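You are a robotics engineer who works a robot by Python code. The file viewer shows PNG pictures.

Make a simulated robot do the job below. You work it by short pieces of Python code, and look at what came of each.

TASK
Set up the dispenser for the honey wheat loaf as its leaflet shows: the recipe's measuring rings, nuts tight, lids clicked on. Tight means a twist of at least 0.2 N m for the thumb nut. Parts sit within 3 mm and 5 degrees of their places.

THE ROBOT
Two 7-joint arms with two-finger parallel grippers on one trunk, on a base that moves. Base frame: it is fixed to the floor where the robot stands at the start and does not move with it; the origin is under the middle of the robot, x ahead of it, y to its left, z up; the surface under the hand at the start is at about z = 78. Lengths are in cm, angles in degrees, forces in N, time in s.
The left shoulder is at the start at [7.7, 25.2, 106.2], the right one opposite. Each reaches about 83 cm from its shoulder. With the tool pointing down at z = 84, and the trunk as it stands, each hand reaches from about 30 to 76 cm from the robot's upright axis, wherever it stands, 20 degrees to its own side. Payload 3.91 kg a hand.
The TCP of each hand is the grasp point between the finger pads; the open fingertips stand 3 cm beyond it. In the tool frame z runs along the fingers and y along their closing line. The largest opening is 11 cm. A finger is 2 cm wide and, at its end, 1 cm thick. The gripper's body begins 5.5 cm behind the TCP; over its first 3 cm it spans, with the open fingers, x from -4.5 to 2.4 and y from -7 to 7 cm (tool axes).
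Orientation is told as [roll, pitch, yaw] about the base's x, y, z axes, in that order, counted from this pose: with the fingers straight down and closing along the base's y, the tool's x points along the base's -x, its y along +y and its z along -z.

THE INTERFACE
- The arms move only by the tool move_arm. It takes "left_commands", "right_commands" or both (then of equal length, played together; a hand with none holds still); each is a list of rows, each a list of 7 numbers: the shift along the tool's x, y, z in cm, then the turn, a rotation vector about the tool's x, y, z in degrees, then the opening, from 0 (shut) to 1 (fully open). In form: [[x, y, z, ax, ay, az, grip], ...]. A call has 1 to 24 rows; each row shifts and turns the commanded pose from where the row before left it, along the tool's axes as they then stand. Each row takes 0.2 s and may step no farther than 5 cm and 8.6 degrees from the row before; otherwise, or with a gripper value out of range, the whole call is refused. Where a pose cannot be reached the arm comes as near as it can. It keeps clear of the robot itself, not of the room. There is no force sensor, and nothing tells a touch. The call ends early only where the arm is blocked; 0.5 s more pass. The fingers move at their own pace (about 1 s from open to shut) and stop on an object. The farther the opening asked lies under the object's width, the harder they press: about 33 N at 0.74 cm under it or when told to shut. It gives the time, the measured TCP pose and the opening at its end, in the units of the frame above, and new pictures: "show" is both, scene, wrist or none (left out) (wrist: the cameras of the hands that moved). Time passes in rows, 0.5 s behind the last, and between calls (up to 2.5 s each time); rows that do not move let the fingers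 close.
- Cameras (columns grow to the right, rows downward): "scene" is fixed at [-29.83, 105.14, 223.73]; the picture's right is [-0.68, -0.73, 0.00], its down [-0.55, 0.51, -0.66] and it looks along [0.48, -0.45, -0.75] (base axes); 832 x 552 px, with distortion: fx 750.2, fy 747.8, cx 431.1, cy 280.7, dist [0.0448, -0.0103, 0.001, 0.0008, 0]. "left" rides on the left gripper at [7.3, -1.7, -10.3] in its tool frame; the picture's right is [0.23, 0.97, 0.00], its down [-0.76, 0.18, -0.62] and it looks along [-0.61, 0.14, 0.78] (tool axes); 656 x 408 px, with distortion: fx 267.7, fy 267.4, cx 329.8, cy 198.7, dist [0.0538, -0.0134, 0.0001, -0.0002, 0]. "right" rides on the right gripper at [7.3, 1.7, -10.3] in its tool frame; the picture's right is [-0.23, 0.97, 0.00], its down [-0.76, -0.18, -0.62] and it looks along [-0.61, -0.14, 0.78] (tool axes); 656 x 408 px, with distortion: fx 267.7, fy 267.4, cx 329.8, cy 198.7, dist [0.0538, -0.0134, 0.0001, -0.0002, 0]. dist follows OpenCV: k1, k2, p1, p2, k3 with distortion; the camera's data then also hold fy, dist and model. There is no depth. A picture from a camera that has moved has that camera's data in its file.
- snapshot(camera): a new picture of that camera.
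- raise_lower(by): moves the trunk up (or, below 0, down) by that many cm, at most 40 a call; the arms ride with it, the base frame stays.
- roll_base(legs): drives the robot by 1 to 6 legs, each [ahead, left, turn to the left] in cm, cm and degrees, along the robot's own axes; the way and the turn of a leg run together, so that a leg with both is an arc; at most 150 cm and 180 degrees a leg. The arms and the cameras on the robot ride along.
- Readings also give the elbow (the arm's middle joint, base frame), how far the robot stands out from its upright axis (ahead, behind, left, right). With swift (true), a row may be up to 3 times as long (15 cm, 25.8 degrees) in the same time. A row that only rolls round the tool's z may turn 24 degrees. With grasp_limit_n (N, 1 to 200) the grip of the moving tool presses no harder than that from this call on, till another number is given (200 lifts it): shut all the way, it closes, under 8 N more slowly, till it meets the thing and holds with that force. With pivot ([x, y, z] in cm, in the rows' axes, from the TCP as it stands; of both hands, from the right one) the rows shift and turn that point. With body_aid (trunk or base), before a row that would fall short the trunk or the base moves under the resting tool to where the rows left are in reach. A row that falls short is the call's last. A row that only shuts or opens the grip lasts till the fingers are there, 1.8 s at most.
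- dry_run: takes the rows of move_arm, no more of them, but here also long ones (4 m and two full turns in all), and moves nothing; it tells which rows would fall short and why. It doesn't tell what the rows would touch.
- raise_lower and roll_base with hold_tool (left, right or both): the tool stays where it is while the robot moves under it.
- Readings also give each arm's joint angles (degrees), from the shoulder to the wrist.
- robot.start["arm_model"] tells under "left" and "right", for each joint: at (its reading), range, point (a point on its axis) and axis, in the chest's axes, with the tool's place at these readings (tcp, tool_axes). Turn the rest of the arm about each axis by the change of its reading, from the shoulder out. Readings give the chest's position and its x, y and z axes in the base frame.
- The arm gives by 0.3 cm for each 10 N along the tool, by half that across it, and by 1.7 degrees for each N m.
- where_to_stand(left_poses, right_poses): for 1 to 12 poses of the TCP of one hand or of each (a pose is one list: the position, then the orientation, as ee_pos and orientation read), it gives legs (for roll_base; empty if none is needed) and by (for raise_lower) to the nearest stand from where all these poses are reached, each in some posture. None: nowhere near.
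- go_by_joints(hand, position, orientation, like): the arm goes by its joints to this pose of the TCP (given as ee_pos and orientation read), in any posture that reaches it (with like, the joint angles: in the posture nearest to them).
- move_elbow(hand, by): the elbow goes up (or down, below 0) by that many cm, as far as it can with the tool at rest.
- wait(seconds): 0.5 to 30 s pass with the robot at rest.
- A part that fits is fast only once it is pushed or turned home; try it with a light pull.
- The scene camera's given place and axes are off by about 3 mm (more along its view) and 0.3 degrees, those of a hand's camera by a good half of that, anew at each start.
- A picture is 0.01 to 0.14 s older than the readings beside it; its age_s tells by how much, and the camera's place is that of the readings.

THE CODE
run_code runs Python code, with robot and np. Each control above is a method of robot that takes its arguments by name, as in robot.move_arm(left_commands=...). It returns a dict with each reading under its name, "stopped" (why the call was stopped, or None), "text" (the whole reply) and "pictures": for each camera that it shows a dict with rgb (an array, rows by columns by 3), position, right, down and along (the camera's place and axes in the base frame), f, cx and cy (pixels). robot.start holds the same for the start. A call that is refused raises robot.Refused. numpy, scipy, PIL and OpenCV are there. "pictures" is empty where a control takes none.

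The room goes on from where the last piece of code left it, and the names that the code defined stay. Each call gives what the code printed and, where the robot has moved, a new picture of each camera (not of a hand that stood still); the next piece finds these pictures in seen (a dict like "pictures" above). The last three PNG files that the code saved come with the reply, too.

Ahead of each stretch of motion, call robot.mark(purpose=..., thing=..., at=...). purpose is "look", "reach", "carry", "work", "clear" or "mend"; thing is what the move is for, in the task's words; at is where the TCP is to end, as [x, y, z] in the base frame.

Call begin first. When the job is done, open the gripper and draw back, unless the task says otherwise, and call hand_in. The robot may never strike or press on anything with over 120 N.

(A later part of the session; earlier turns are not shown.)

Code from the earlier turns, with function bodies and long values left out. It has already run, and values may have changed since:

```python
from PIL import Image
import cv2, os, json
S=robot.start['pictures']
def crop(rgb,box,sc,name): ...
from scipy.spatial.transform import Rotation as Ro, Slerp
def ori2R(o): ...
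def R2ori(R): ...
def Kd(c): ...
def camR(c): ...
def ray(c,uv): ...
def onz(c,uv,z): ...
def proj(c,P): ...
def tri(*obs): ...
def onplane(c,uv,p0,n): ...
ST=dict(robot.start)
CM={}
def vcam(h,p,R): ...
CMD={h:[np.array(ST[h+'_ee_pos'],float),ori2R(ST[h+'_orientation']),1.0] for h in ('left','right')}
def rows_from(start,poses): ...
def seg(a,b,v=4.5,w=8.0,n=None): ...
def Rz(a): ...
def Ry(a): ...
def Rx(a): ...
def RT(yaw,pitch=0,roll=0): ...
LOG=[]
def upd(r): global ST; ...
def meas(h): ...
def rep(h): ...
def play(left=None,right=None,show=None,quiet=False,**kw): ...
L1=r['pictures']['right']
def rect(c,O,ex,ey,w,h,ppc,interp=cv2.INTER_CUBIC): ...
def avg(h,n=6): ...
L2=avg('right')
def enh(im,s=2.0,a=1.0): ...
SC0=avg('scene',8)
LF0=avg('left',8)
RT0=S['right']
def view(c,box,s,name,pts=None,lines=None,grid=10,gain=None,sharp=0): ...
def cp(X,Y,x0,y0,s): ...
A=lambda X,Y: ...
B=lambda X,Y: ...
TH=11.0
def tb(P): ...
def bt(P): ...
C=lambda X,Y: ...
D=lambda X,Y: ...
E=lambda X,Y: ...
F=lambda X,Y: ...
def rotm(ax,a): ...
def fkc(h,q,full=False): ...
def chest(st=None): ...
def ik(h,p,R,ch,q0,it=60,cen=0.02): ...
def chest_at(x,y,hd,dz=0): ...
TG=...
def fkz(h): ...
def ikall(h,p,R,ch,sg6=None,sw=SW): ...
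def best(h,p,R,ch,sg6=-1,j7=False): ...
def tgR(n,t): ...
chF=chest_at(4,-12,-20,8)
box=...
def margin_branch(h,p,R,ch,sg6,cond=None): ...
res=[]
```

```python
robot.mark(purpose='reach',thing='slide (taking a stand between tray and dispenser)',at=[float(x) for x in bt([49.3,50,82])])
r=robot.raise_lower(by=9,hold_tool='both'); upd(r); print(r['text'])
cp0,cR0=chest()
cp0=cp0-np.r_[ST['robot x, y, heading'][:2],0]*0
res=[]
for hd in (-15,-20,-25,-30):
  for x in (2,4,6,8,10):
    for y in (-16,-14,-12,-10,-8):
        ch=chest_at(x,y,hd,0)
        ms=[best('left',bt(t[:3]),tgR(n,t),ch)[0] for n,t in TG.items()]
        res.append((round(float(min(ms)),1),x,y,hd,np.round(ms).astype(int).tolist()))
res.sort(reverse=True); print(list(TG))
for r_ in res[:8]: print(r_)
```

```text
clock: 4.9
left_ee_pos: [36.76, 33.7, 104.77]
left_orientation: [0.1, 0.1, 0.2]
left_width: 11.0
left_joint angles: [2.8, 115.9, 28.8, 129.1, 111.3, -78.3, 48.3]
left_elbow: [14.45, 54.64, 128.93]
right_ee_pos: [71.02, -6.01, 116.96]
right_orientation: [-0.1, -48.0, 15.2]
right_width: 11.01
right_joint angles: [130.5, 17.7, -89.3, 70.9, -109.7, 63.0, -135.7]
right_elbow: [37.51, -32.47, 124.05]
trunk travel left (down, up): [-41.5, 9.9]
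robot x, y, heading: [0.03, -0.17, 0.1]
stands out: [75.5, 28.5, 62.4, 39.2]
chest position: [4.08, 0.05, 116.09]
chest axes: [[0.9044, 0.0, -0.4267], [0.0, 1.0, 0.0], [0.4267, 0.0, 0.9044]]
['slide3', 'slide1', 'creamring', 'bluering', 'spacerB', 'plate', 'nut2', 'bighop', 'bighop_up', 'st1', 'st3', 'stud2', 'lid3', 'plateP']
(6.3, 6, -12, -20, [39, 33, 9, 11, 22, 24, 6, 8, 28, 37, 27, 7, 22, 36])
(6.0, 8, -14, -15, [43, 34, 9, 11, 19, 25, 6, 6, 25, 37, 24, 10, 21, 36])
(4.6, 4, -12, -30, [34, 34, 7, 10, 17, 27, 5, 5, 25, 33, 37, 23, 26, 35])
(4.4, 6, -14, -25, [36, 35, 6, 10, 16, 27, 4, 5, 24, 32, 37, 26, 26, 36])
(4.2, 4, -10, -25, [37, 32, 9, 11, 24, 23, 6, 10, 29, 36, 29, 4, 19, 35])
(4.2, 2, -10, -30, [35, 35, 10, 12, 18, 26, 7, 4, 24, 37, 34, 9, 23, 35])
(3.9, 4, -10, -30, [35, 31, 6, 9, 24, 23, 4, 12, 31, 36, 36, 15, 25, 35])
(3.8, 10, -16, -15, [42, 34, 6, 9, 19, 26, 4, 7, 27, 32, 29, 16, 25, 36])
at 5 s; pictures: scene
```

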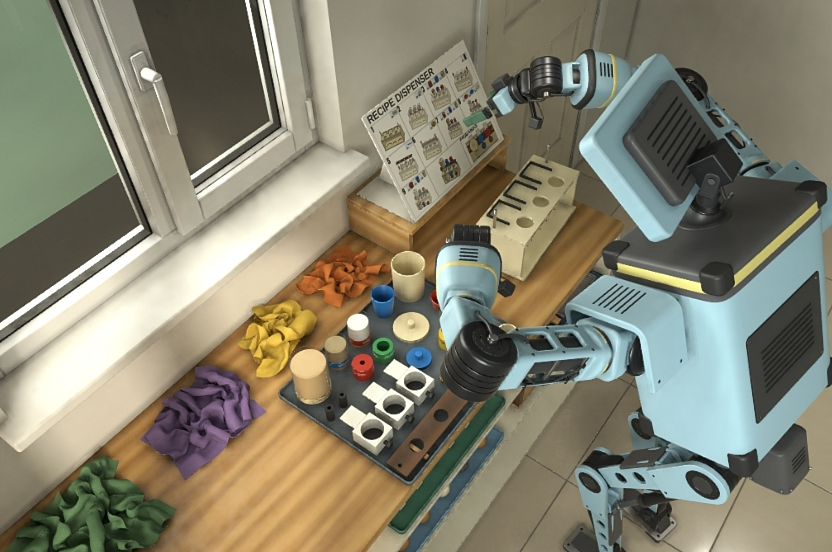

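```python
SC1=avg('scene',8)
p=np.array([43.5,-14.5,105.]); R=RT(50,-46)
poses=seg(CMD['right'],(p,R,1.0))
d=robot.dry_run(right_commands=rows_from(CMD['right'],poses))['text']; print(d)
if 'every row' in d:
    robot.mark(purpose='clear',thing='right hand, back from the leaflet',at=p.tolist())
    r=play(right=poses,show='wrist'); R1=avg('right'); R1st=dict(ST)
    im=view(R1,(0,0,656,300),2.2,None,grid=0,sharp=0.7); Image.fromarray(im[::-1,::-1]).save('a.png')
```

```text
every row is in reach
right pos [ 43.53 -14.29 104.83] ori [-0.1, -46.0, 50.1] w 11.01 | meas-cmd [ 0.03  0.21 -0.17] [-0.04 -0.05  0.03] | J [119.3, 63.4, -89.1, 137.5, -107.6, 50.8, -148.1] stopped None t 6.8
at 7 s; pictures: scene, right, a.png
```

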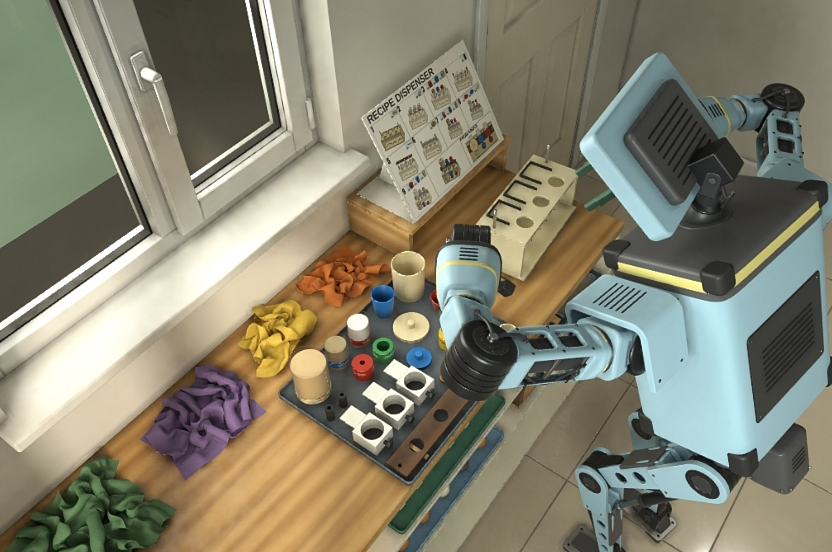

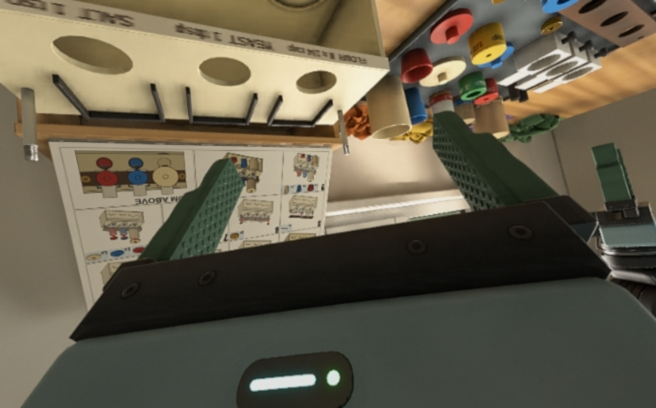

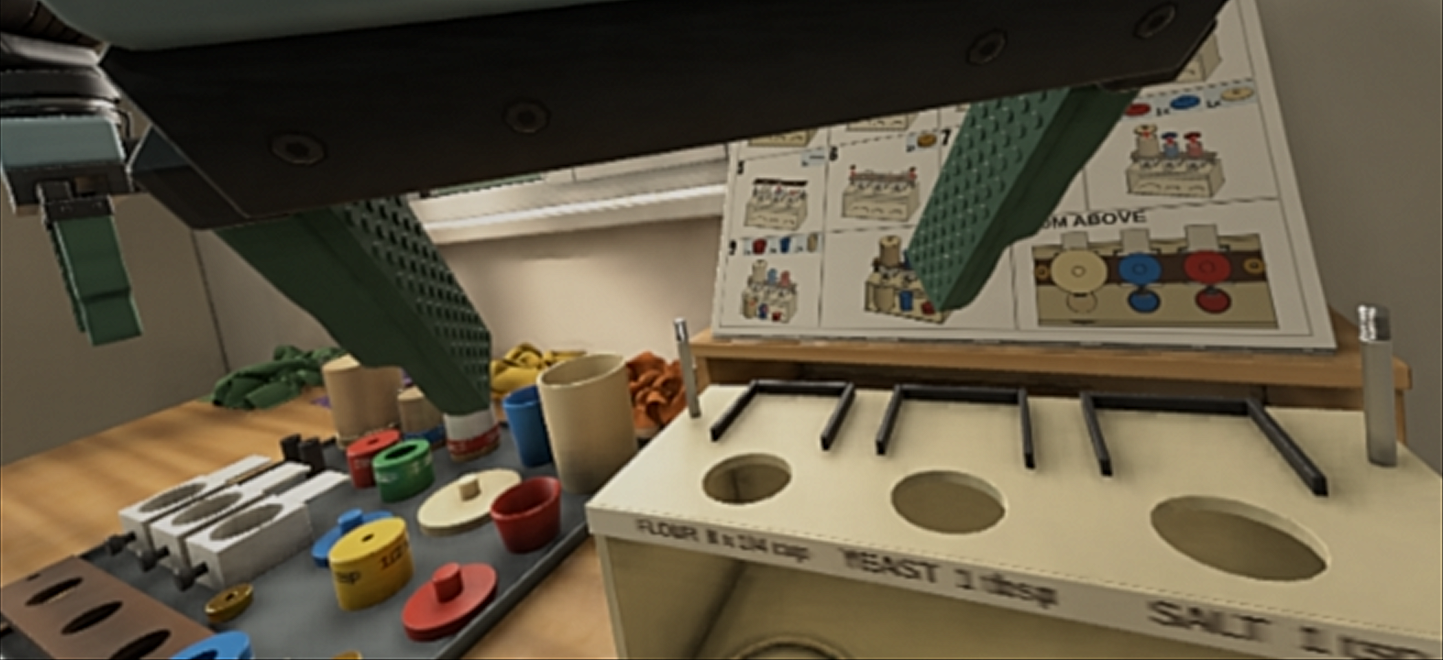

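```python
robot.mark(purpose='reach',thing='slide (taking a stand between tray and dispenser)',at=[float(x) for x in bt([49.3,50,82])])
r=robot.roll_base(legs=[[9.8,-11.0,-9]],hold_tool='left'); upd(r); print(r['text'])
for h in ('left','right'): CMD[h]=[*meas(h),1.0]
R2=avg('right'); LF1=avg('left'); SC2=avg('scene',8); R2st=dict(ST)
im=view(R2,(0,0,656,300),2.2,None,grid=0,sharp=0.7); Image.fromarray(im[::-1,::-1]).save('a.png')
im=view(LF0,(150,0,450,250),4.5,None,grid=0,sharp=0.8); Image.fromarray(im[::-1,::-1]).save('b.png')
print(tb(np.r_[ST['robot x, y, heading'][:2],0]))
print([round(best('left',bt(t[:3]),tgR(n,t),chest())[0]) for n,t in TG.items()])
```

```text
clock: 9.0
left_ee_pos: [36.72, 34.0, 104.82]
left_orientation: [0.0, 0.0, -0.1]
left_width: 11.0
left_joint angles: [23.7, 80.8, 24.7, 135.3, 100.5, -112.9, 48.8]
left_elbow: [15.78, 53.32, 111.38]
right_ee_pos: [46.28, -21.7, 104.94]
right_orientation: [-0.1, -45.9, 46.5]
right_width: 11.01
right_joint angles: [119.3, 63.4, -89.0, 137.4, -107.3, 50.8, -148.3]
right_elbow: [23.97, -59.46, 116.93]
trunk travel left (down, up): [-41.7, 9.7]
robot x, y, heading: [3.63, -4.47, -3.5]
stands out: [50.3, 28.4, 65.6, 59.9]
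chest position: [7.86, -4.71, 116.37]
chest axes: [[0.9047, -0.0568, -0.4222], [0.0626, 0.998, -0.0002], [0.4214, -0.0262, 0.9065]]
cut short: leg 1
[ 2.71 -5.08  0.  ]
[50, 33, 20, 19, 29, 20, 16, 9, 28, 37, -99, -99, -99, 19]
at 9 s; pictures: scene, right, a.png, b.png
```

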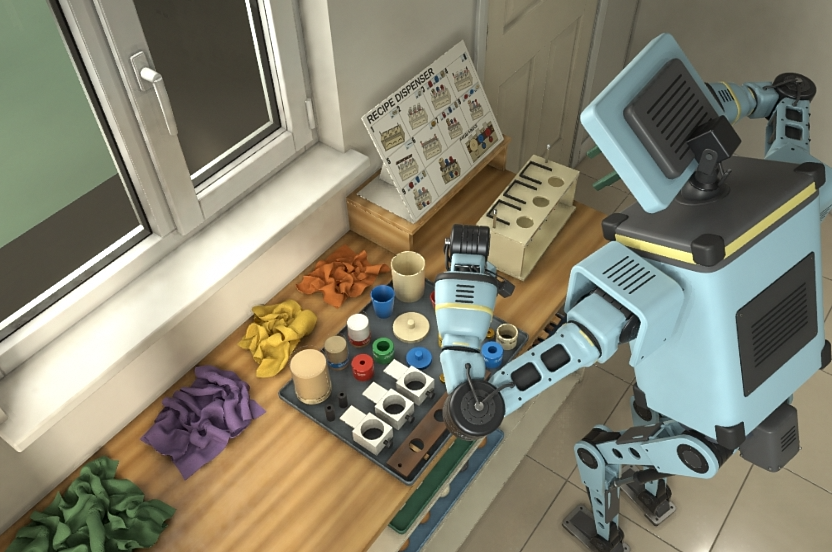

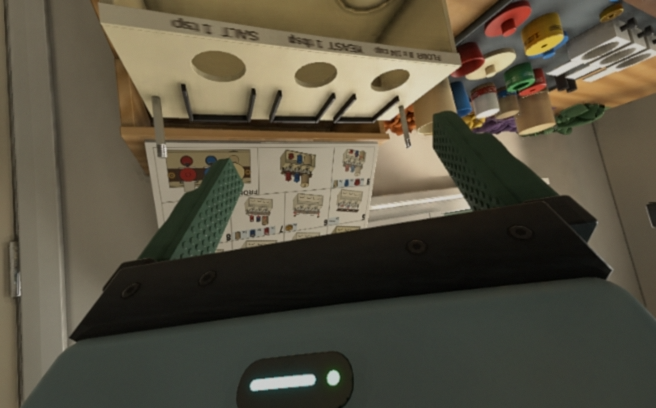

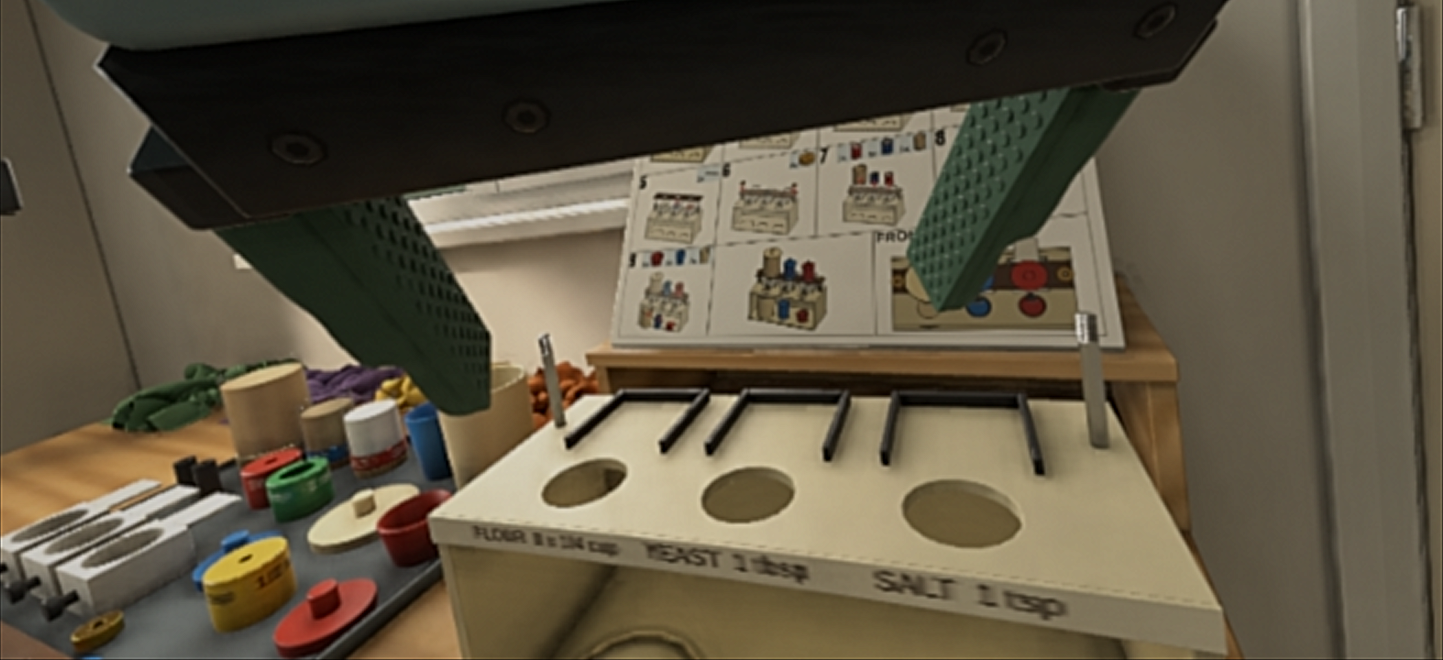

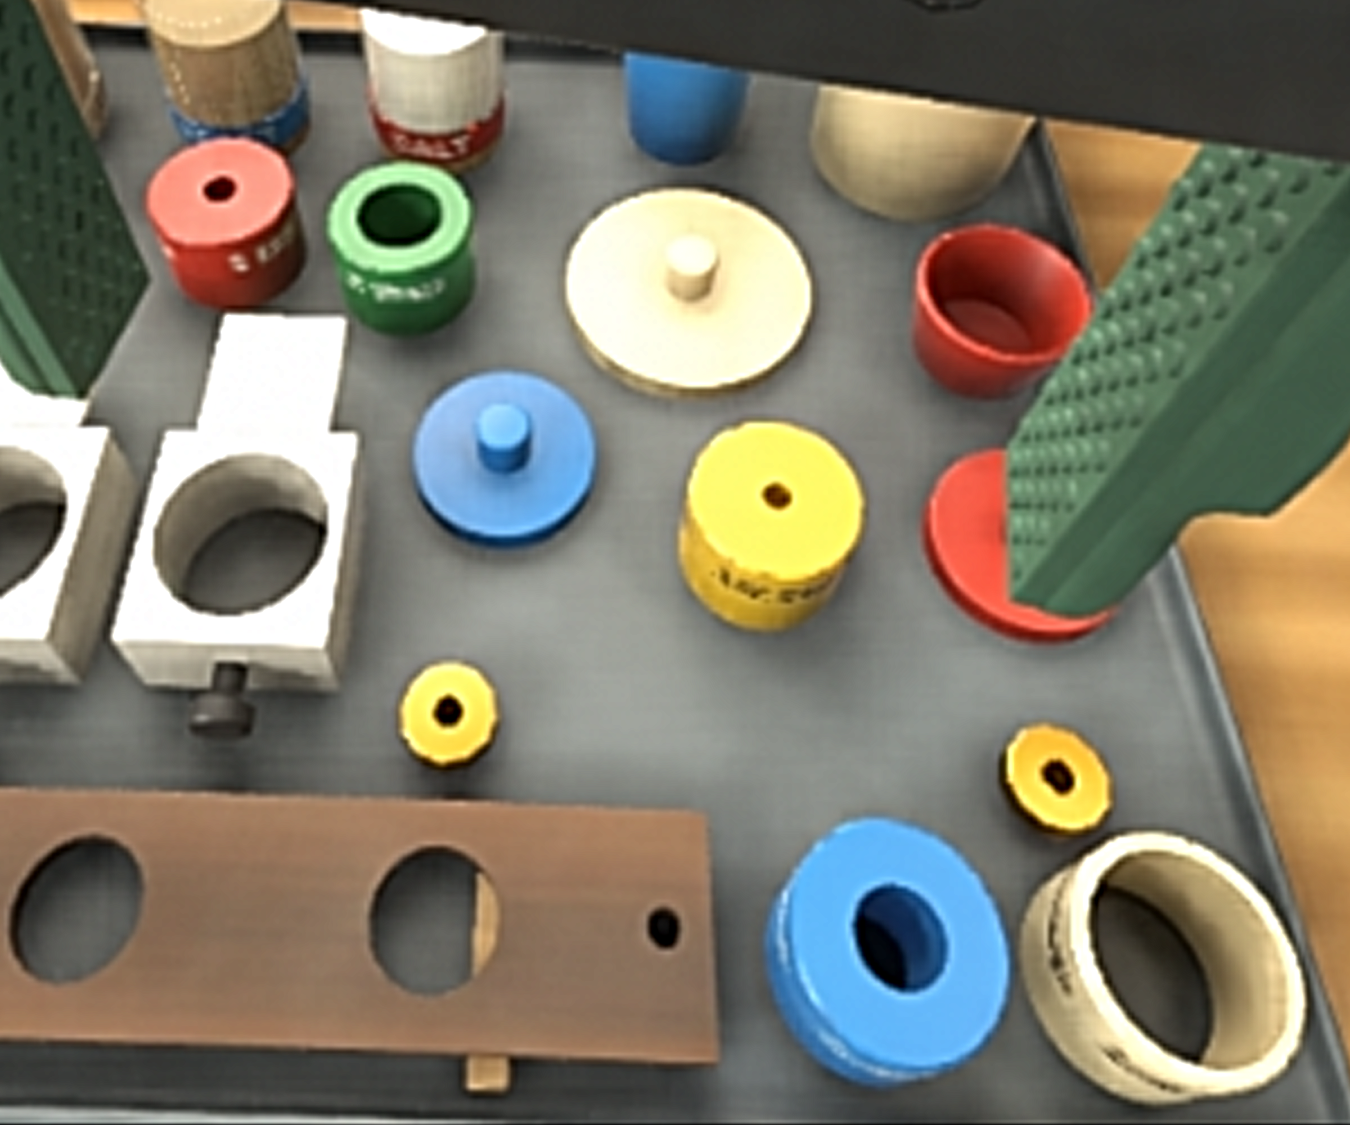

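```python
r=robot.roll_base(legs=[[6.3,-6.4,-5.5]]); upd(r); print(r['text'])
for h in ('left','right'): CMD[h]=[*meas(h),1.0]
R3=avg('right'); LF2=avg('left'); SC3=avg('scene',8); R3st=dict(ST)
im=view(R3,(0,0,656,300),2.2,None,grid=0,sharp=0.7); Image.fromarray(im[::-1,::-1]).save('a.png')
print(tb(np.r_[ST['robot x, y, heading'][:2],0]))
print([round(best('left',bt(t[:3]),tgR(n,t),chest())[0]) for n,t in TG.items()])
```

```text
clock: 10.8
left_ee_pos: [45.56, 23.61, 104.8]
left_orientation: [-0.1, -0.1, -5.6]
left_width: 11.0
left_joint angles: [23.7, 80.8, 24.6, 135.3, 100.5, -112.9, 48.8]
left_elbow: [27.1, 44.71, 111.45]
right_ee_pos: [49.91, -32.66, 105.02]
right_orientation: [-0.1, -46.0, 41.1]
right_width: 11.01
right_joint angles: [119.3, 63.4, -89.0, 137.4, -107.3, 50.8, -148.3]
right_elbow: [24.05, -68.04, 116.82]
trunk travel left (down, up): [-41.7, 9.7]
robot x, y, heading: [9.25, -11.42, -9.2]
stands out: [50.3, 28.4, 65.6, 59.9]
chest position: [13.28, -12.11, 116.27]
chest axes: [[0.8951, -0.1428, -0.4223], [0.1574, 0.9875, -0.0003], [0.4171, -0.0662, 0.9065]]
[  6.9  -12.98   0.  ]
[39, 33, 8, 10, 21, 25, 5, 8, 28, 37, 30, 14, 25, 36]
at 11 s; pictures: scene, right, left, a.png
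```

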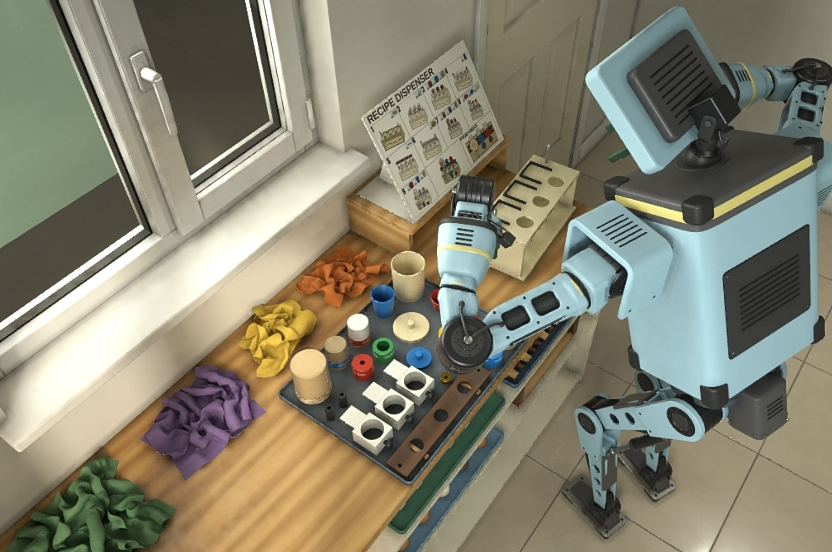

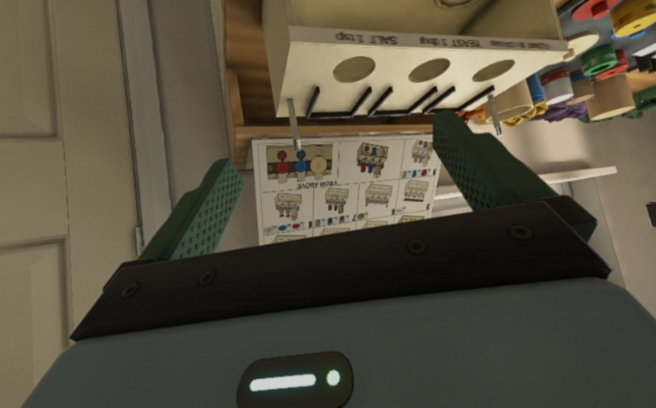

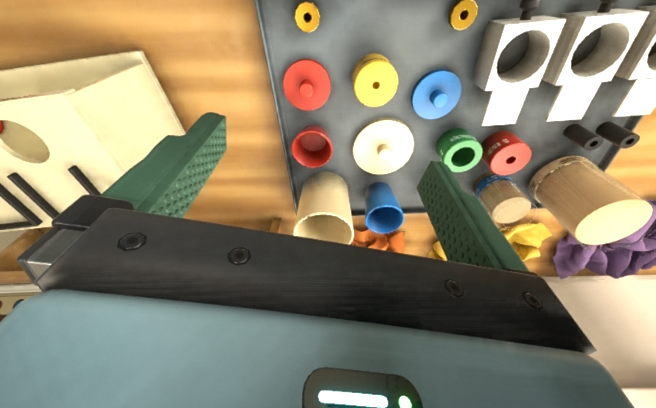

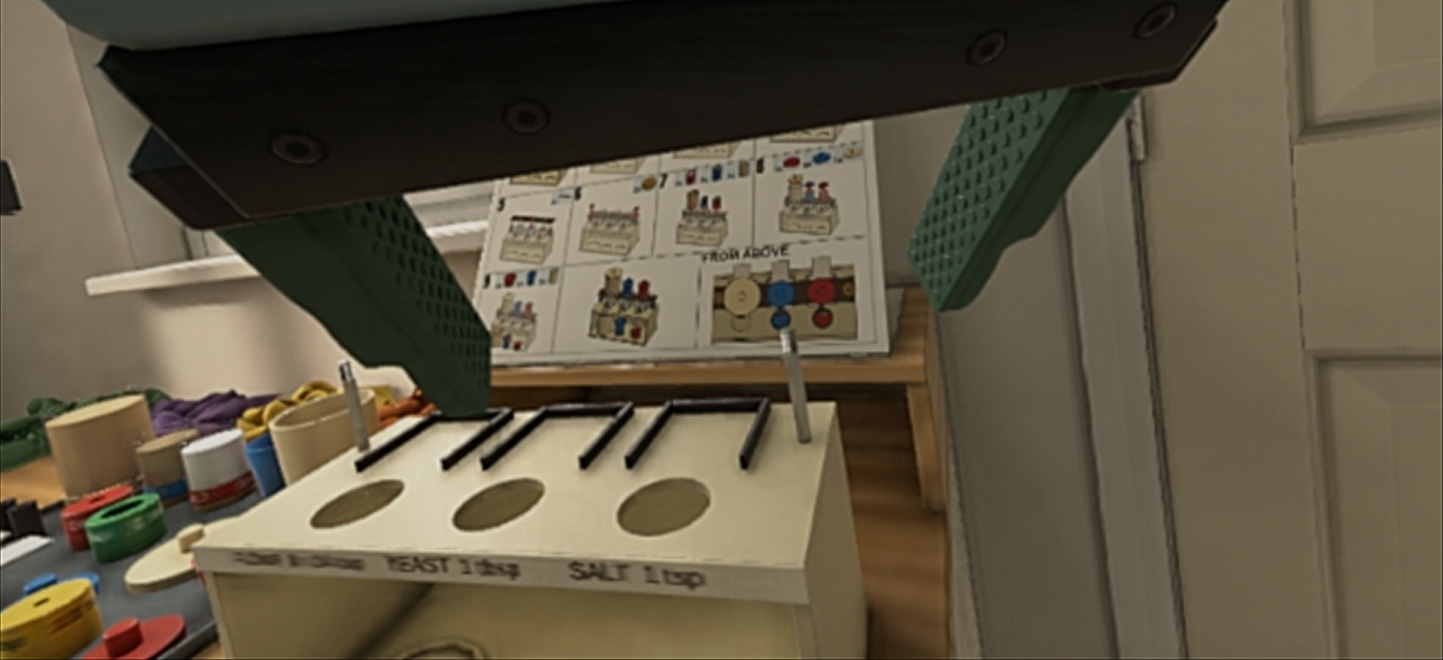

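```python
G=lambda X,Y:cp(1442-X,659-Y,0,0,2.2)
PTS={'s1b':[(R1,G(695,415)),(R2,G(561,425)),(R3,G(364,449)),(RT0,B(1155,640)),(SC0,A(273,740))],
's1t':[(R1,G(681,322)),(R2,G(544,337)),(R3,G(344,364)),(RT0,B(1167,770)),(SC0,A(280,602))],
's2b':[(R1,G(1382,460)),(R2,G(1099,443)),(R3,G(804,440)),(SC0,A(691,216))],
's2t':[(R1,G(1373,312)),(R2,G(1086,316)),(R3,G(786,331)),(SC0,A(708,88))],
'FL':[(R1,G(587,506)),(R2,G(428,517)),(R3,G(194,547)),(RT0,B(1025,305))],
'FR':[(R2,G(1221,609)),(R3,G(803,568)),(RT0,B(126,822))],
'BR':[(R2,G(1112,400)),(R3,G(836,402)),(SC0,A(590,156))],
'BL':[(R1,G(710,386)),(RT0,B(1255,741))],
'h1':[(R1,G(747,478)),(R2,G(585,482)),(R3,G(357,503)),(RT0,B(864,564))],
'h2':[(R1,G(948,502)),(R2,G(748,494)),(R3,G(498,504)),(SC0,A(647,531))],
'h3':[(R1,G(1238,537)),(R2,G(962,513)),(R3,G(664,506))],
'g3R':[(R1,G(1321,480)),(R2,G(1039,461)),(R3,G(744,459))],
'g3L':[(R1,G(1106,463)),(R2,G(885,452)),(R3,G(629,458))],
'g1L':[(R1,G(714,433)),(R2,G(568,440)),(R3,G(358,462)),(RT0,B(1022,608))],
'g3Rb':[(R1,G(1254,396)),(R2,G(1022,393)),(R3,G(769,399))]}
PP={}
for n,o in PTS.items():
    PP[n],e_=tri(*o); print(n,tb(PP[n]),e_)
O=(PP['s1b']+PP['s2b'])/2; d=PP['s1b']-PP['s2b']; yaw=np.degrees(np.arctan2(-d[0],d[1])); print(O,yaw)
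for n in PP: print(n,(PP[n]-O)@Rz(yaw))
```

```text
s1b [57.18 -8.65 91.6 ] [1.1  0.83 1.26 1.93 1.  ]
s1t [57.27 -8.64 97.43] [1.31 1.22 0.43 1.64 1.11]
s2b [ 59.34 -37.96  91.74] [3.24 1.58 0.37 1.64]
s2t [ 59.44 -37.93  97.43] [3.22 0.23 0.79 0.91]
FL [48.04 -8.02 91.32] [1.01 1.97 2.91 1.35]
FR [ 50.34 -39.78  91.53] [1.17 1.69 0.41]
BR [ 63.86 -38.96  91.76] [1.34 0.9  0.95]
BL [61.73 -7.03 91.24] [0.23 0.29]
h1 [ 51.99 -14.72  91.43] [1.28 0.77 1.84 1.04]
h2 [ 52.55 -23.84  91.62] [2.66 1.65 0.78 1.14]
h3 [ 53.36 -32.66  91.41] [1.67 0.55 1.58]
g3R [ 56.74 -35.53  91.94] [1.51 0.54 0.74]
g3L [ 56.32 -29.25  91.94] [2.04 0.58 1.26]
g1L [ 54.71 -11.38  92.  ] [1.53 0.73 2.47 2.08]
g3Rb [ 63.04 -35.08  92.15] [0.81 0.75 0.41]
[ 61.64 -11.76  91.67] 15.228276719719268
s1b [ 0.   14.7  -0.07]
s1t [ 0.1  14.7   5.76]
s2b [ -0.   -14.7    0.07]
s2t [  0.09 -14.68   5.76]
FL [-9.06 16.   -0.35]
FR [ -9.11 -15.84  -0.14]
BR [  4.43 -16.03   0.08]
BL [ 4.66 15.97 -0.44]
h1 [-5.62  9.02 -0.24]
h2 [-5.74 -0.11 -0.05]
h3 [-5.58 -8.97 -0.26]
g3R [ -2.42 -12.08   0.27]
g3L [-2.37 -5.79  0.26]
g1L [-2.67 12.15  0.33]
g3Rb [  3.9  -12.1    0.48]
at 11 s; pictures: none, as the robot has not moved
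```

```python
from scipy.ndimage import map_coordinates
def corr(c,d):
    # d: 3 shifts (cm) and 3 turns (deg), in the camera's own axes
    W=camR(c); o=dict(c); o['position']=np.array(c['position'])+W.T@np.array(d[:3]); W=Ro.from_rotvec(d[3:],degrees=True).as_matrix().T@W
    o['right'],o['down'],o['along']=W; return o
def kind(c): return c.get('cam') or ('scene' if c['f']>500 else None)
for c in (R1,R2,R3,RT0,L1,L2): c['cam']='right'
for c in (LF0,LF1,LF2): c['cam']='left'
BODY={'left':[(0,262),(20,258),(50,218),(82,190),(120,196),(135,206),(300,229),(450,256),(535,268),(560,300),(600,350),(656,400),(656,408),(0,408)],
'right':[(0,408),(68,335),(115,258),(140,256),(330,226),(500,200),(570,190),(602,220),(615,275),(656,295),(656,408)]}
def mask(c):
    if 'mask' in c: return c['mask']
    H,W=c['rgb'].shape[:2]; m=np.zeros((H,W),np.uint8); k=kind(c)
    if k in BODY:
        cv2.fillPoly(m,[np.array(BODY[k],np.int32)],1)
        f=c['rgb'].astype(int); g=((f[...,1]>f[...,0]*1.12+2)&(f[...,1]>f[...,2]*1.03)&(f[...,1]<f[...,0]*2.2)).astype(np.uint8); g[:105]=0
        g=cv2.morphologyEx(g,cv2.MORPH_OPEN,np.ones((3,3),np.uint8)); m|=g; m=cv2.dilate(m,np.ones((5,5),np.uint8))
    m[:2]=1;m[-2:]=1;m[:,:2]=1;m[:,-2:]=1
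    c['mask']=m; return m
def lin(c):
    if 'lin' not in c: c['lin']=cv2.GaussianBlur(c['rgb'].astype(np.float32),(0,0),0.5)
    return c['lin']
def edges(c,cc,P,rng=3,thr=4,pol=0):
    q=proj(cc,P); t=np.gradient(q,axis=0); t/=np.linalg.norm(t,axis=1)[:,None]+1e-9; n=np.c_[t[:,1],-t[:,0]]
    s=np.arange(-rng-1,rng+1.01,0.25); im=lin(c); H,W=im.shape[:2]
    prof=0
    for o in (-0.7,0,0.7):
        X=q[:,None,:]+s[None,:,None]*n[:,None,:]+o*t[:,None,:]
        prof=prof+cv2.remap(im,X[...,0].astype(np.float32),X[...,1].astype(np.float32),cv2.INTER_CUBIC)/3
    dd=(prof[:,4:]-prof[:,:-4]); g=np.linalg.norm(dd,axis=2)/np.sqrt(3); ss=s[2:-2]
    if pol: g=g*(np.sign(dd.sum(2))==pol)
    i=(g*np.exp(-0.5*(ss/(rng*1.0))**2)).argmax(1); ar=np.arange(len(q))
    for _ in range(3):
        i=np.clip(i,1,len(ss)-2); i=i+(g[ar,i+1]>g[ar,i])-0-((g[ar,i-1]>g[ar,i])&(g[ar,i+1]<=g[ar,i]))
    ok=(i>0)&(i<len(ss)-1); i=np.clip(i,1,len(ss)-2)
    a,b,d=g[ar,i-1],g[ar,i],g[ar,i+1]; off=ss[i]+0.25*np.clip(0.5*(a-d)/(a-2*b+d-1e-9),-1,1)
    e=q+off[:,None]*n; ok&=(b>thr)&(e[:,0]>1)&(e[:,0]<W-2)&(e[:,1]>1)&(e[:,1]<H-2)
    ok&=((P-cc['position'])@cc['along'])>2
    ei=np.clip(np.nan_to_num(e).round().astype(int),0,[W-1,H-1]); ok&=mask(c)[ei[:,1],ei[:,0]]==0
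    return e,n,ok
def line(a,b,n=12,m=0.06): t=np.linspace(m,1-m,n)[:,None]; return np.array(a,float)*(1-t)+np.array(b,float)*t
def circ(ce,r,n=36,a0=0,a1=360,R=None):
    a=np.radians(np.linspace(a0,a1,n)); v=np.c_[r*np.cos(a),r*np.sin(a),0*a]
    return np.array(ce,float)+(v if R is None else v@R.T)
def arc(ce,r,cam,near=True,span=75,n=20,R=None):
    d=np.array(cam)-ce
    if R is not None: d=R.T@d
    a=np.degrees(np.arctan2(d[1],d[0]))+(0 if near else 180); return circ(ce,r,n,a-span,a+span,R)
def sil(a,b,r,cam,n=8,r2=None,m=0.1):
    a=np.array(a,float); b=np.array(b,float); z=(b-a)/np.linalg.norm(b-a); d=np.array(cam)-a; h=d@z; d=d-z*h; D=np.linalg.norm(d); d/=D; w=np.cross(z,d)
    r2=r if r2 is None else r2; k=np.clip((r+(r2-r)*h/np.linalg.norm(b-a))/D,-1,1)
    return [line(a+r*(k*d+s*np.sqrt(1-k*k)*w),b+r2*(k*d+s*np.sqrt(1-k*k)*w),n,m) for s in (1,-1)]
MNT={'left':np.zeros(6),'right':np.zeros(6),'scene':np.zeros(6)}
def cal(c): return corr(c,MNT[kind(c)]+c.get('d',np.zeros(6)))
def fit(par,items,rngs=(4,2.5,1.5),mount=None,pic=None,sig=0.5,verbose=True,thr=4):
    # par: name->(value,sigma); items: list of (picture, fun(p,campos)->list of curves); mount: cam->(cm,deg) sigmas; pic: (cm,deg) or fun(picture)
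    names=list(par); x0=[par[n][0] for n in names]; sg=[par[n][1] for n in names]; xs=list(x0)
    mi={}; pi={}
    for k,s_ in (mount or {}).items(): mi[k]=len(x0); x0+=[0]*6; xs+=list(MNT[k]); sg+=[s_[0]]*3+[s_[1]]*3
    for c,_ in items:
        s_=pic(c) if callable(pic) else pic
        if s_ and id(c) not in pi: pi[id(c)]=len(x0); x0+=[0]*6; xs+=list(c.get('d',np.zeros(6))); sg+=[s_[0]]*3+[s_[1]]*3
    x0=np.array(x0,float); sg=np.array(sg,float); x=np.array(xs,float)
    def cam(c,x):
        k=kind(c); d=(x[mi[k]:mi[k]+6] if k in mi else MNT[k])+(x[pi[id(c)]:pi[id(c)]+6] if id(c) in pi else c.get('d',np.zeros(6))); return corr(c,d)
    def res1(j,x):
        c,f=items[j]; cc=cam(c,x); P=np.vstack([k[0] if isinstance(k,tuple) else k for k in f(dict(zip(names,x)),cc['position'])]); e,n,ok=ob[j]
        return ((proj(cc,P[ok])-e[ok])*n[ok]).sum(1)
    for rg in rngs:
        ob=[]
        for c,f in items:
            cc=cam(c,x); o=[edges(c,cc,k[0],rg,thr,k[1]) if isinstance(k,tuple) else edges(c,cc,k,rg,thr) for k in f(dict(zip(names,x)),cc['position'])]; ob.append([np.concatenate(z) for z in zip(*o)])
        for it in range(3):
            H=np.diag(1/sg**2); g=(x-x0)/sg**2; rs=[]
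            for j,(c,f) in enumerate(items):
                r=res1(j,x); rs.append(r)
                if len(r)==0: continue
                if it==0 or True:
                    idx=list(range(len(names)))+(list(range(mi[kind(c)],mi[kind(c)]+6)) if kind(c) in mi else [])+(list(range(pi[id(c)],pi[id(c)]+6)) if id(c) in pi else [])
                    if it==0:
                        J=np.zeros((len(r),len(x)))
                        for i in idx: y=x.copy(); y[i]+=1e-3; J[:,i]=(res1(j,y)-r)/1e-3
                        ob[j]=tuple(ob[j]); JJ=JJ if j else {}; JJ[j]=J
                J=JJ[j]; w=1/(1+(r/max(sig,rg/4))**2)/sig**2*0.3
                H+=J.T@(J*w[:,None]); g+=J.T@(r*w)
            x=x-np.linalg.solve(H,g)
    sd=np.sqrt(np.diag(np.linalg.inv(H)))
    for k,i in mi.items(): MNT[k]=x[i:i+6].copy()
    for c,_ in items:
        if id(c) in pi: c['d']=x[pi[id(c)]:pi[id(c)]+6].copy()
    out=dict(zip(names,map(float,x)))
    if verbose:
        print(' '.join('%s=%.2f(%.2f)'%(n,x[i],sd[i]) for i,n in enumerate(names)))
        print('  edges',[(len(r),round(float(np.median(np.abs(r))),2)) if len(r) else 0 for r in rs])
        for k,i in mi.items(): print('  mount',k,x[i:i+6],sd[i:i+6])
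    return out
def show(c,curves,name,s=None,pad=15,box=None,**kw):
    cc=cal(c); curves=[k[0] if isinstance(k,tuple) else k for k in curves]; H,W=c['rgb'].shape[:2]
    if box is None:
        q=proj(cc,np.vstack(curves)); box=(int(max(0,q[:,0].min()-pad)),int(max(0,q[:,1].min()-pad)),int(min(W,q[:,0].max()+pad)),int(min(H,q[:,1].max()+pad)))
    s=s or min(1300/(box[2]-box[0]),900/(box[3]-box[1]),9)
    return view(cc,box,s,name,lines=curves,grid=kw.pop('grid',20),**kw)
def standf(p,cam):
    O=np.array([p['ox'],p['oy'],p['oz']]); R=Rz(p['yaw']); cl=(np.array(cam)-O)@R; L=[]
    for s in (1,-1):
        L+=sil((0,s*p['sv'],0),(0,s*p['sv'],4.3),p['sr'],cl)
        L.append(arc(np.array((0,s*p['sv'],0.)),p['sr'],cl,True,60,4))
    for k in (1,0,-1):
        ce=np.array((p['hu'],k*p['pitch'],0.)); L.append(arc(ce,p['hr'],cl,True,80,16))
        for s in (1,-1):
            # a guide rail: its foot on the camera's side, its top on the far side
            vi=k*p['pitch']+s*p['gi']; vo=vi+s*p['gt']; lo,hi=min(vi,vo),max(vi,vo)
            L.append(line((p['gf'],lo,0 if cl[1]<lo else p['gh']),(p['gb']-1.2,lo,0 if cl[1]<lo else p['gh']),6))
            L.append(line((p['gf'],hi,0 if cl[1]>hi else p['gh']),(p['gb']-1.2,hi,0 if cl[1]>hi else p['gh']),6))
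        L.append(line((p['gb'],k*p['pitch']-2.0,0),(p['gb'],k*p['pitch']+2.0,0),8))
    L.append(line((p['df'],p['dw'],0),(p['db'],p['dw'],0),14)); L.append(line((p['df'],-p['dw'],0),(p['db'],-p['dw'],0),14))
    if cl[2]>20: L.append(line((p['db'],p['dw'],0),(p['db'],-p['dw'],0),24))
    L.append(line((p['df'],p['dw'],-p['dt']),(p['df'],-p['dw'],-p['dt']),24,0.05))
    return [k@R.T+O for k in L]
par=dict(ox=(61.64,2),oy=(-11.76,2),oz=(91.5,2),yaw=(15.2,3),sv=(14.7,.3),sr=(.4,.05),hu=(-5.6,.3),pitch=(9,.05),hr=(2.25,.2),gi=(2.9,.2),gt=(.4,.1),gh=(.5,.1),gf=(-2.5,.01),gb=(3.5,.3),df=(-9.1,.3),db=(4.5,.3),dw=(16,.2),dt=(1.2,.3))
SP=fit(par,[(c,standf) for c in (R1,R2,R3,RT0,SC1)],rngs=(3,2.5,2,1.5),mount={'right':(.17,.17),'scene':(.3,.3)},pic=lambda c:None if kind(c)=='scene' else (.1,.15))
for c in (R1,R2,R3,RT0): print(c['d'])
show(R2,standf(SP,cal(R2)['position']),'a.png'); show(RT0,standf(SP,cal(RT0)['position']),'b.png'); show(SC1,standf(SP,cal(SC1)['position']),'c.png');
```

```text
ox=61.74(0.12) oy=-11.59(0.14) oz=91.54(0.15) yaw=15.37(0.13) sv=14.76(0.04) sr=0.38(0.01) hu=-5.67(0.03) pitch=8.98(0.02) hr=2.20(0.02) gi=2.96(0.01) gt=0.36(0.02) gh=0.58(0.03) gf=-2.50(0.01) gb=3.28(0.04) df=-8.98(0.05) db=4.04(0.05) dw=15.92(0.04) dt=1.66(0.04)
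  edges [(218, 0.13), (235, 0.14), (233, 0.13), (160, 0.15), (251, 0.16)]
  mount right [ 0.08  0.08 -0.    0.08 -0.01 -0.06] [0.13 0.15 0.12 0.11 0.12 0.09]
  mount scene [ 0.02 -0.01  0.01 -0.16 -0.07 -0.06] [0.28 0.28 0.29 0.1  0.09 0.19]
[ 0.04  0.08 -0.05 -0.09  0.01 -0.02]
[-0.06 -0.01  0.15  0.05 -0.06 -0.03]
[ 0.   -0.02 -0.14  0.07  0.02  0.05]
[ 0.05 -0.02  0.05  0.04  0.02 -0.05]
at 11 s; pictures: a.png, b.png, c.png
```

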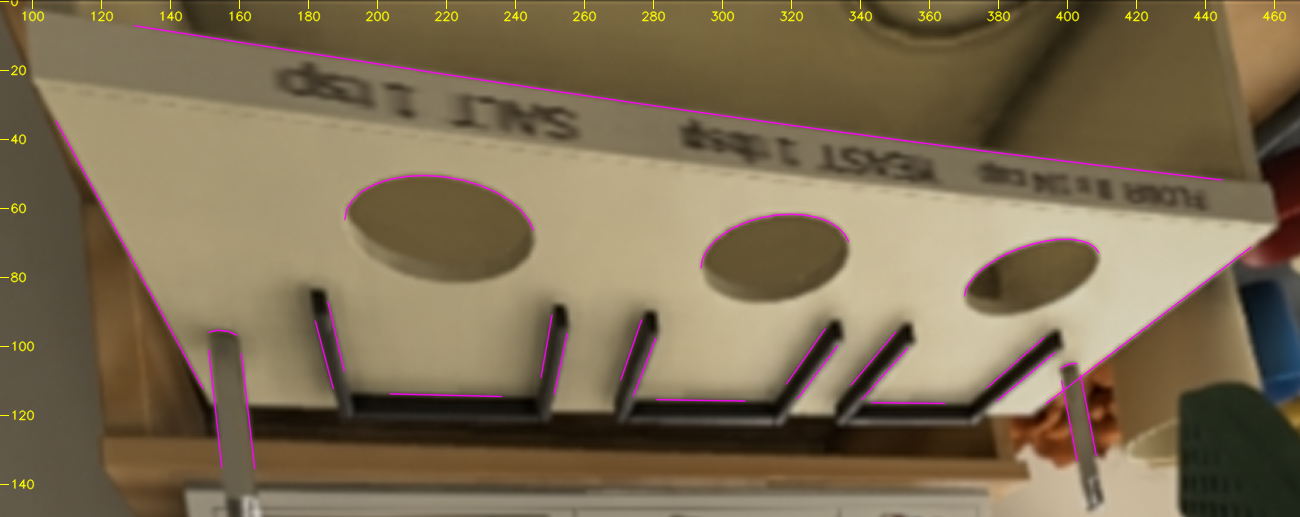

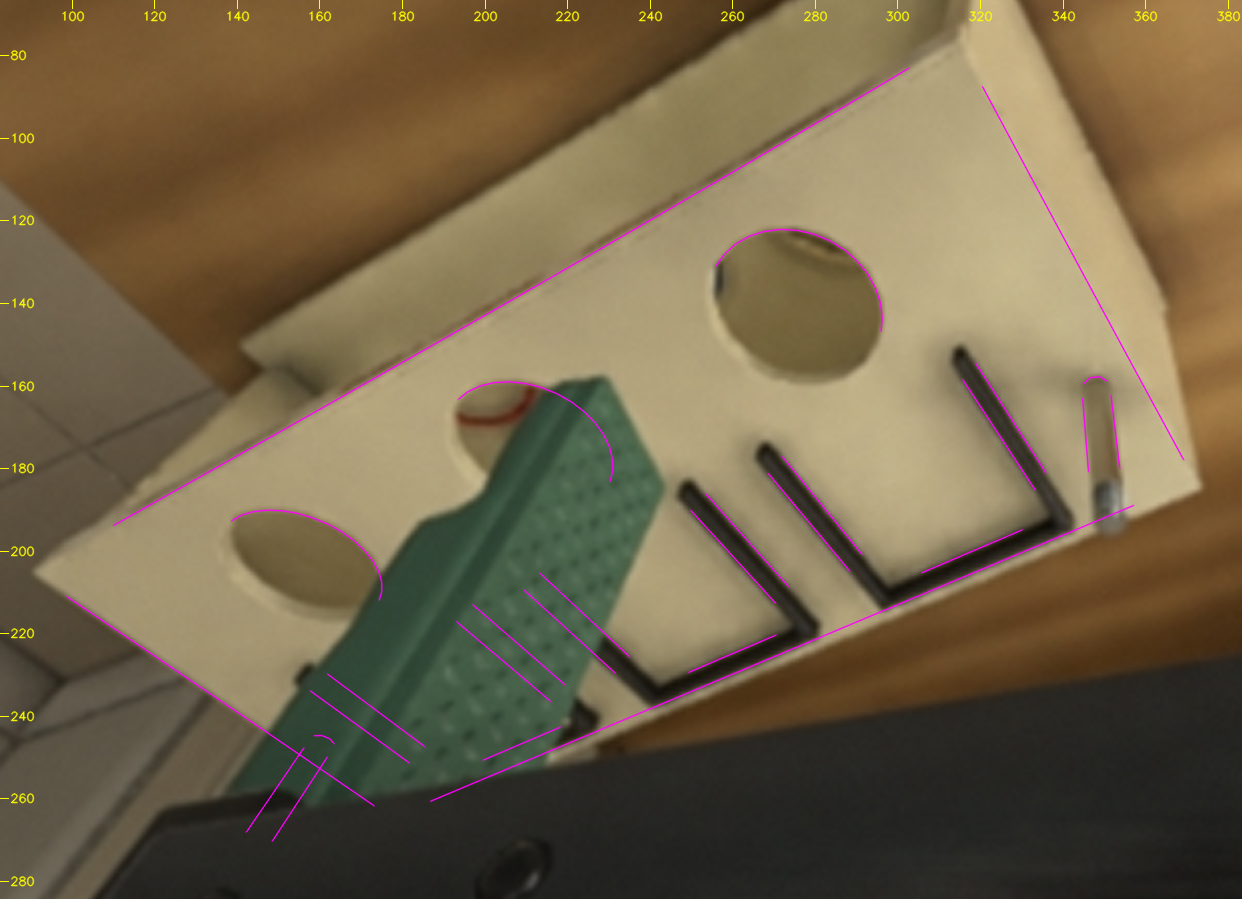

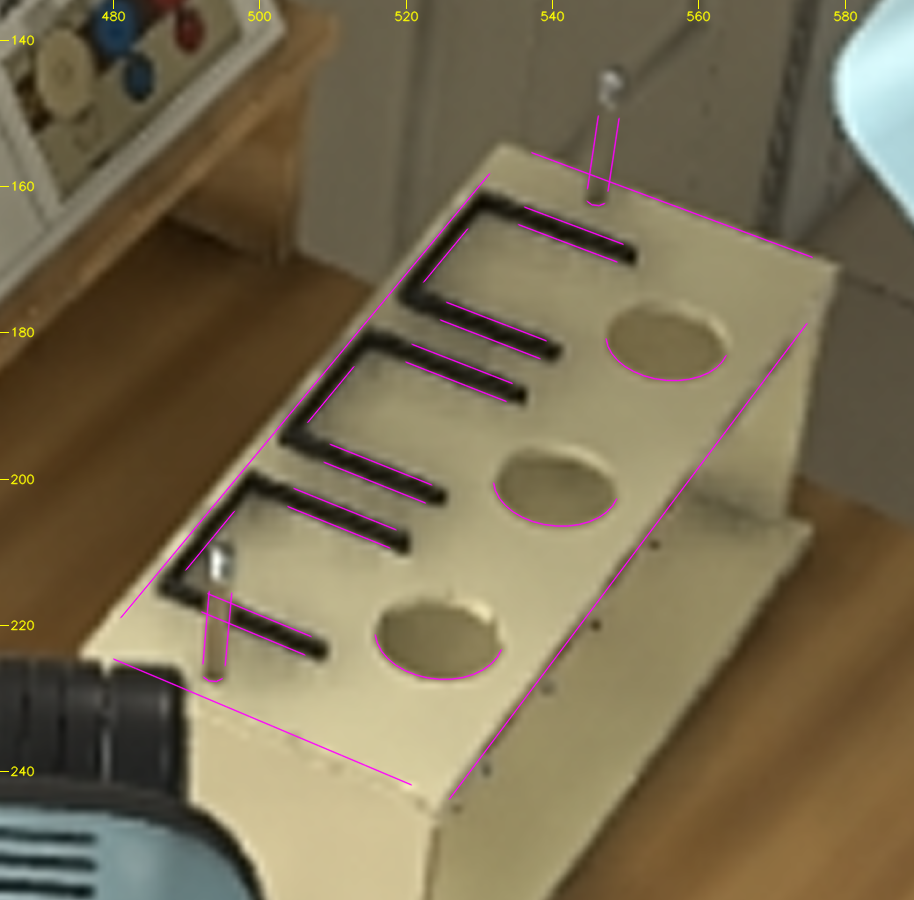

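```python
D0=lambda X,Y:cp(X,Y,130,0,3)
for n,uv in dict(fl=(886,322),fr=(742,320),bl=(849,463),br=(724,460),tl=(812,538),tr=(731,536),t0=(830,465),t1=(742,463)).items(): print(n,tb(onz(LF0,D0(*uv),82.75))-[49.25,34.85,0])
def slide_curves(O,R,p,cam,bottom=True):
    cl=(np.array(cam)-O)@R; w,f,b,h=p['w'],p['f'],p['b'],p['h']; L=[circ((0,0,0),p['r'],36)]
    L+=[line((f,w,0),(b,w,0),10),line((f,-w,0),(b,-w,0),10),line((f,w,0),(f,-w,0),10),line((b,w,0),(b,p['tw'],0),3,.25),line((b,-w,0),(b,-p['tw'],0),3,.25)]
    L+=[line((b,p['tw'],0),(p['te'],p['tw'],0),8,.15),line((b,-p['tw'],0),(p['te'],-p['tw'],0),8,.15),line((p['te'],p['tw'],0),(p['te'],-p['tw'],0),8,.1)]
    if bottom:
        if cl[0]<f-2: L+=[line((f,w,-h),(f,1.3,-h),4,.1),line((f,-w,-h),(f,-1.3,-h),4,.1)]
        L.append(arc(np.array((0,0,-h)),p['r'],cl,False,35,8))
    return [k@R.T+O for k in L]
def slidesf(p,cam):
    L=[]
    for i in (1,2,3): L+=slide_curves(np.array([p['x%d'%i],p['y%d'%i],p['z']]),Rz(p['a%d'%i]),p,cam)
    return L
par=dict(z=(82.7,1),w=(2.8,.3),f=(-3,.3),b=(3,.3),h=(4,.3),r=(2.35,.2),tw=(2,.3),te=(7.6,.4))
for i,y in zip((1,2,3),(34.85,42.4,50.0)):
    q=bt([49.3,y,0]); par['x%d'%i]=(q[0],1); par['y%d'%i]=(q[1],1); par['a%d'%i]=(11,3)
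SL=fit(par,[(c,slidesf) for c in (LF0,LF1,LF2,SC3)],rngs=(3,2.5,2,1.5),mount={'left':(.17,.17)},pic=lambda c:(.1,.1) if kind(c)=='scene' else (.1,.15))
for c in (LF0,LF1,LF2,SC3): print(c['d'])
show(LF1,slidesf(SL,cal(LF1)['position']),'a.png'); show(LF2,slidesf(SL,cal(LF2)['position']),'b.png'); show(SC3,slidesf(SL,cal(SC3)['position']),'c.png');
```

```text
fl [-3.08  2.81 82.75]
fr [-2.99 -2.94 82.75]
bl [ 3.26  2.84 82.75]
br [ 3.29 -2.8  82.75]
tl [ 7.37  2.01 82.75]
tr [ 7.4  -1.91 82.75]
t0 [ 3.39  2.01 82.75]
t1 [ 3.42 -1.97 82.75]
z=82.37(0.22) w=2.92(0.01) f=-3.21(0.02) b=3.21(0.02) h=3.68(0.03) r=2.49(0.01) tw=2.02(0.01) te=7.50(0.03) x1=41.93(0.17) y1=43.79(0.15) a1=11.20(0.21) x2=40.44(0.17) y2=51.24(0.15) a2=11.16(0.24) x3=38.95(0.17) y3=58.69(0.15) a3=11.11(0.25)
  edges [(317, 0.09), (316, 0.09), (261, 0.09), (332, 0.09)]
  mount left [ 0.01 -0.04 -0.01 -0.04  0.04 -0.09] [0.15 0.15 0.16 0.13 0.13 0.12]
[ 0.04  0.   -0.02 -0.03  0.07 -0.06]
[-0.02  0.02  0.01 -0.03 -0.04  0.03]
[-0.01 -0.03  0.01  0.03  0.   -0.04]
[-0.   -0.02  0.    0.06 -0.    0.03]
at 11 s; pictures: a.png, b.png, c.png
```

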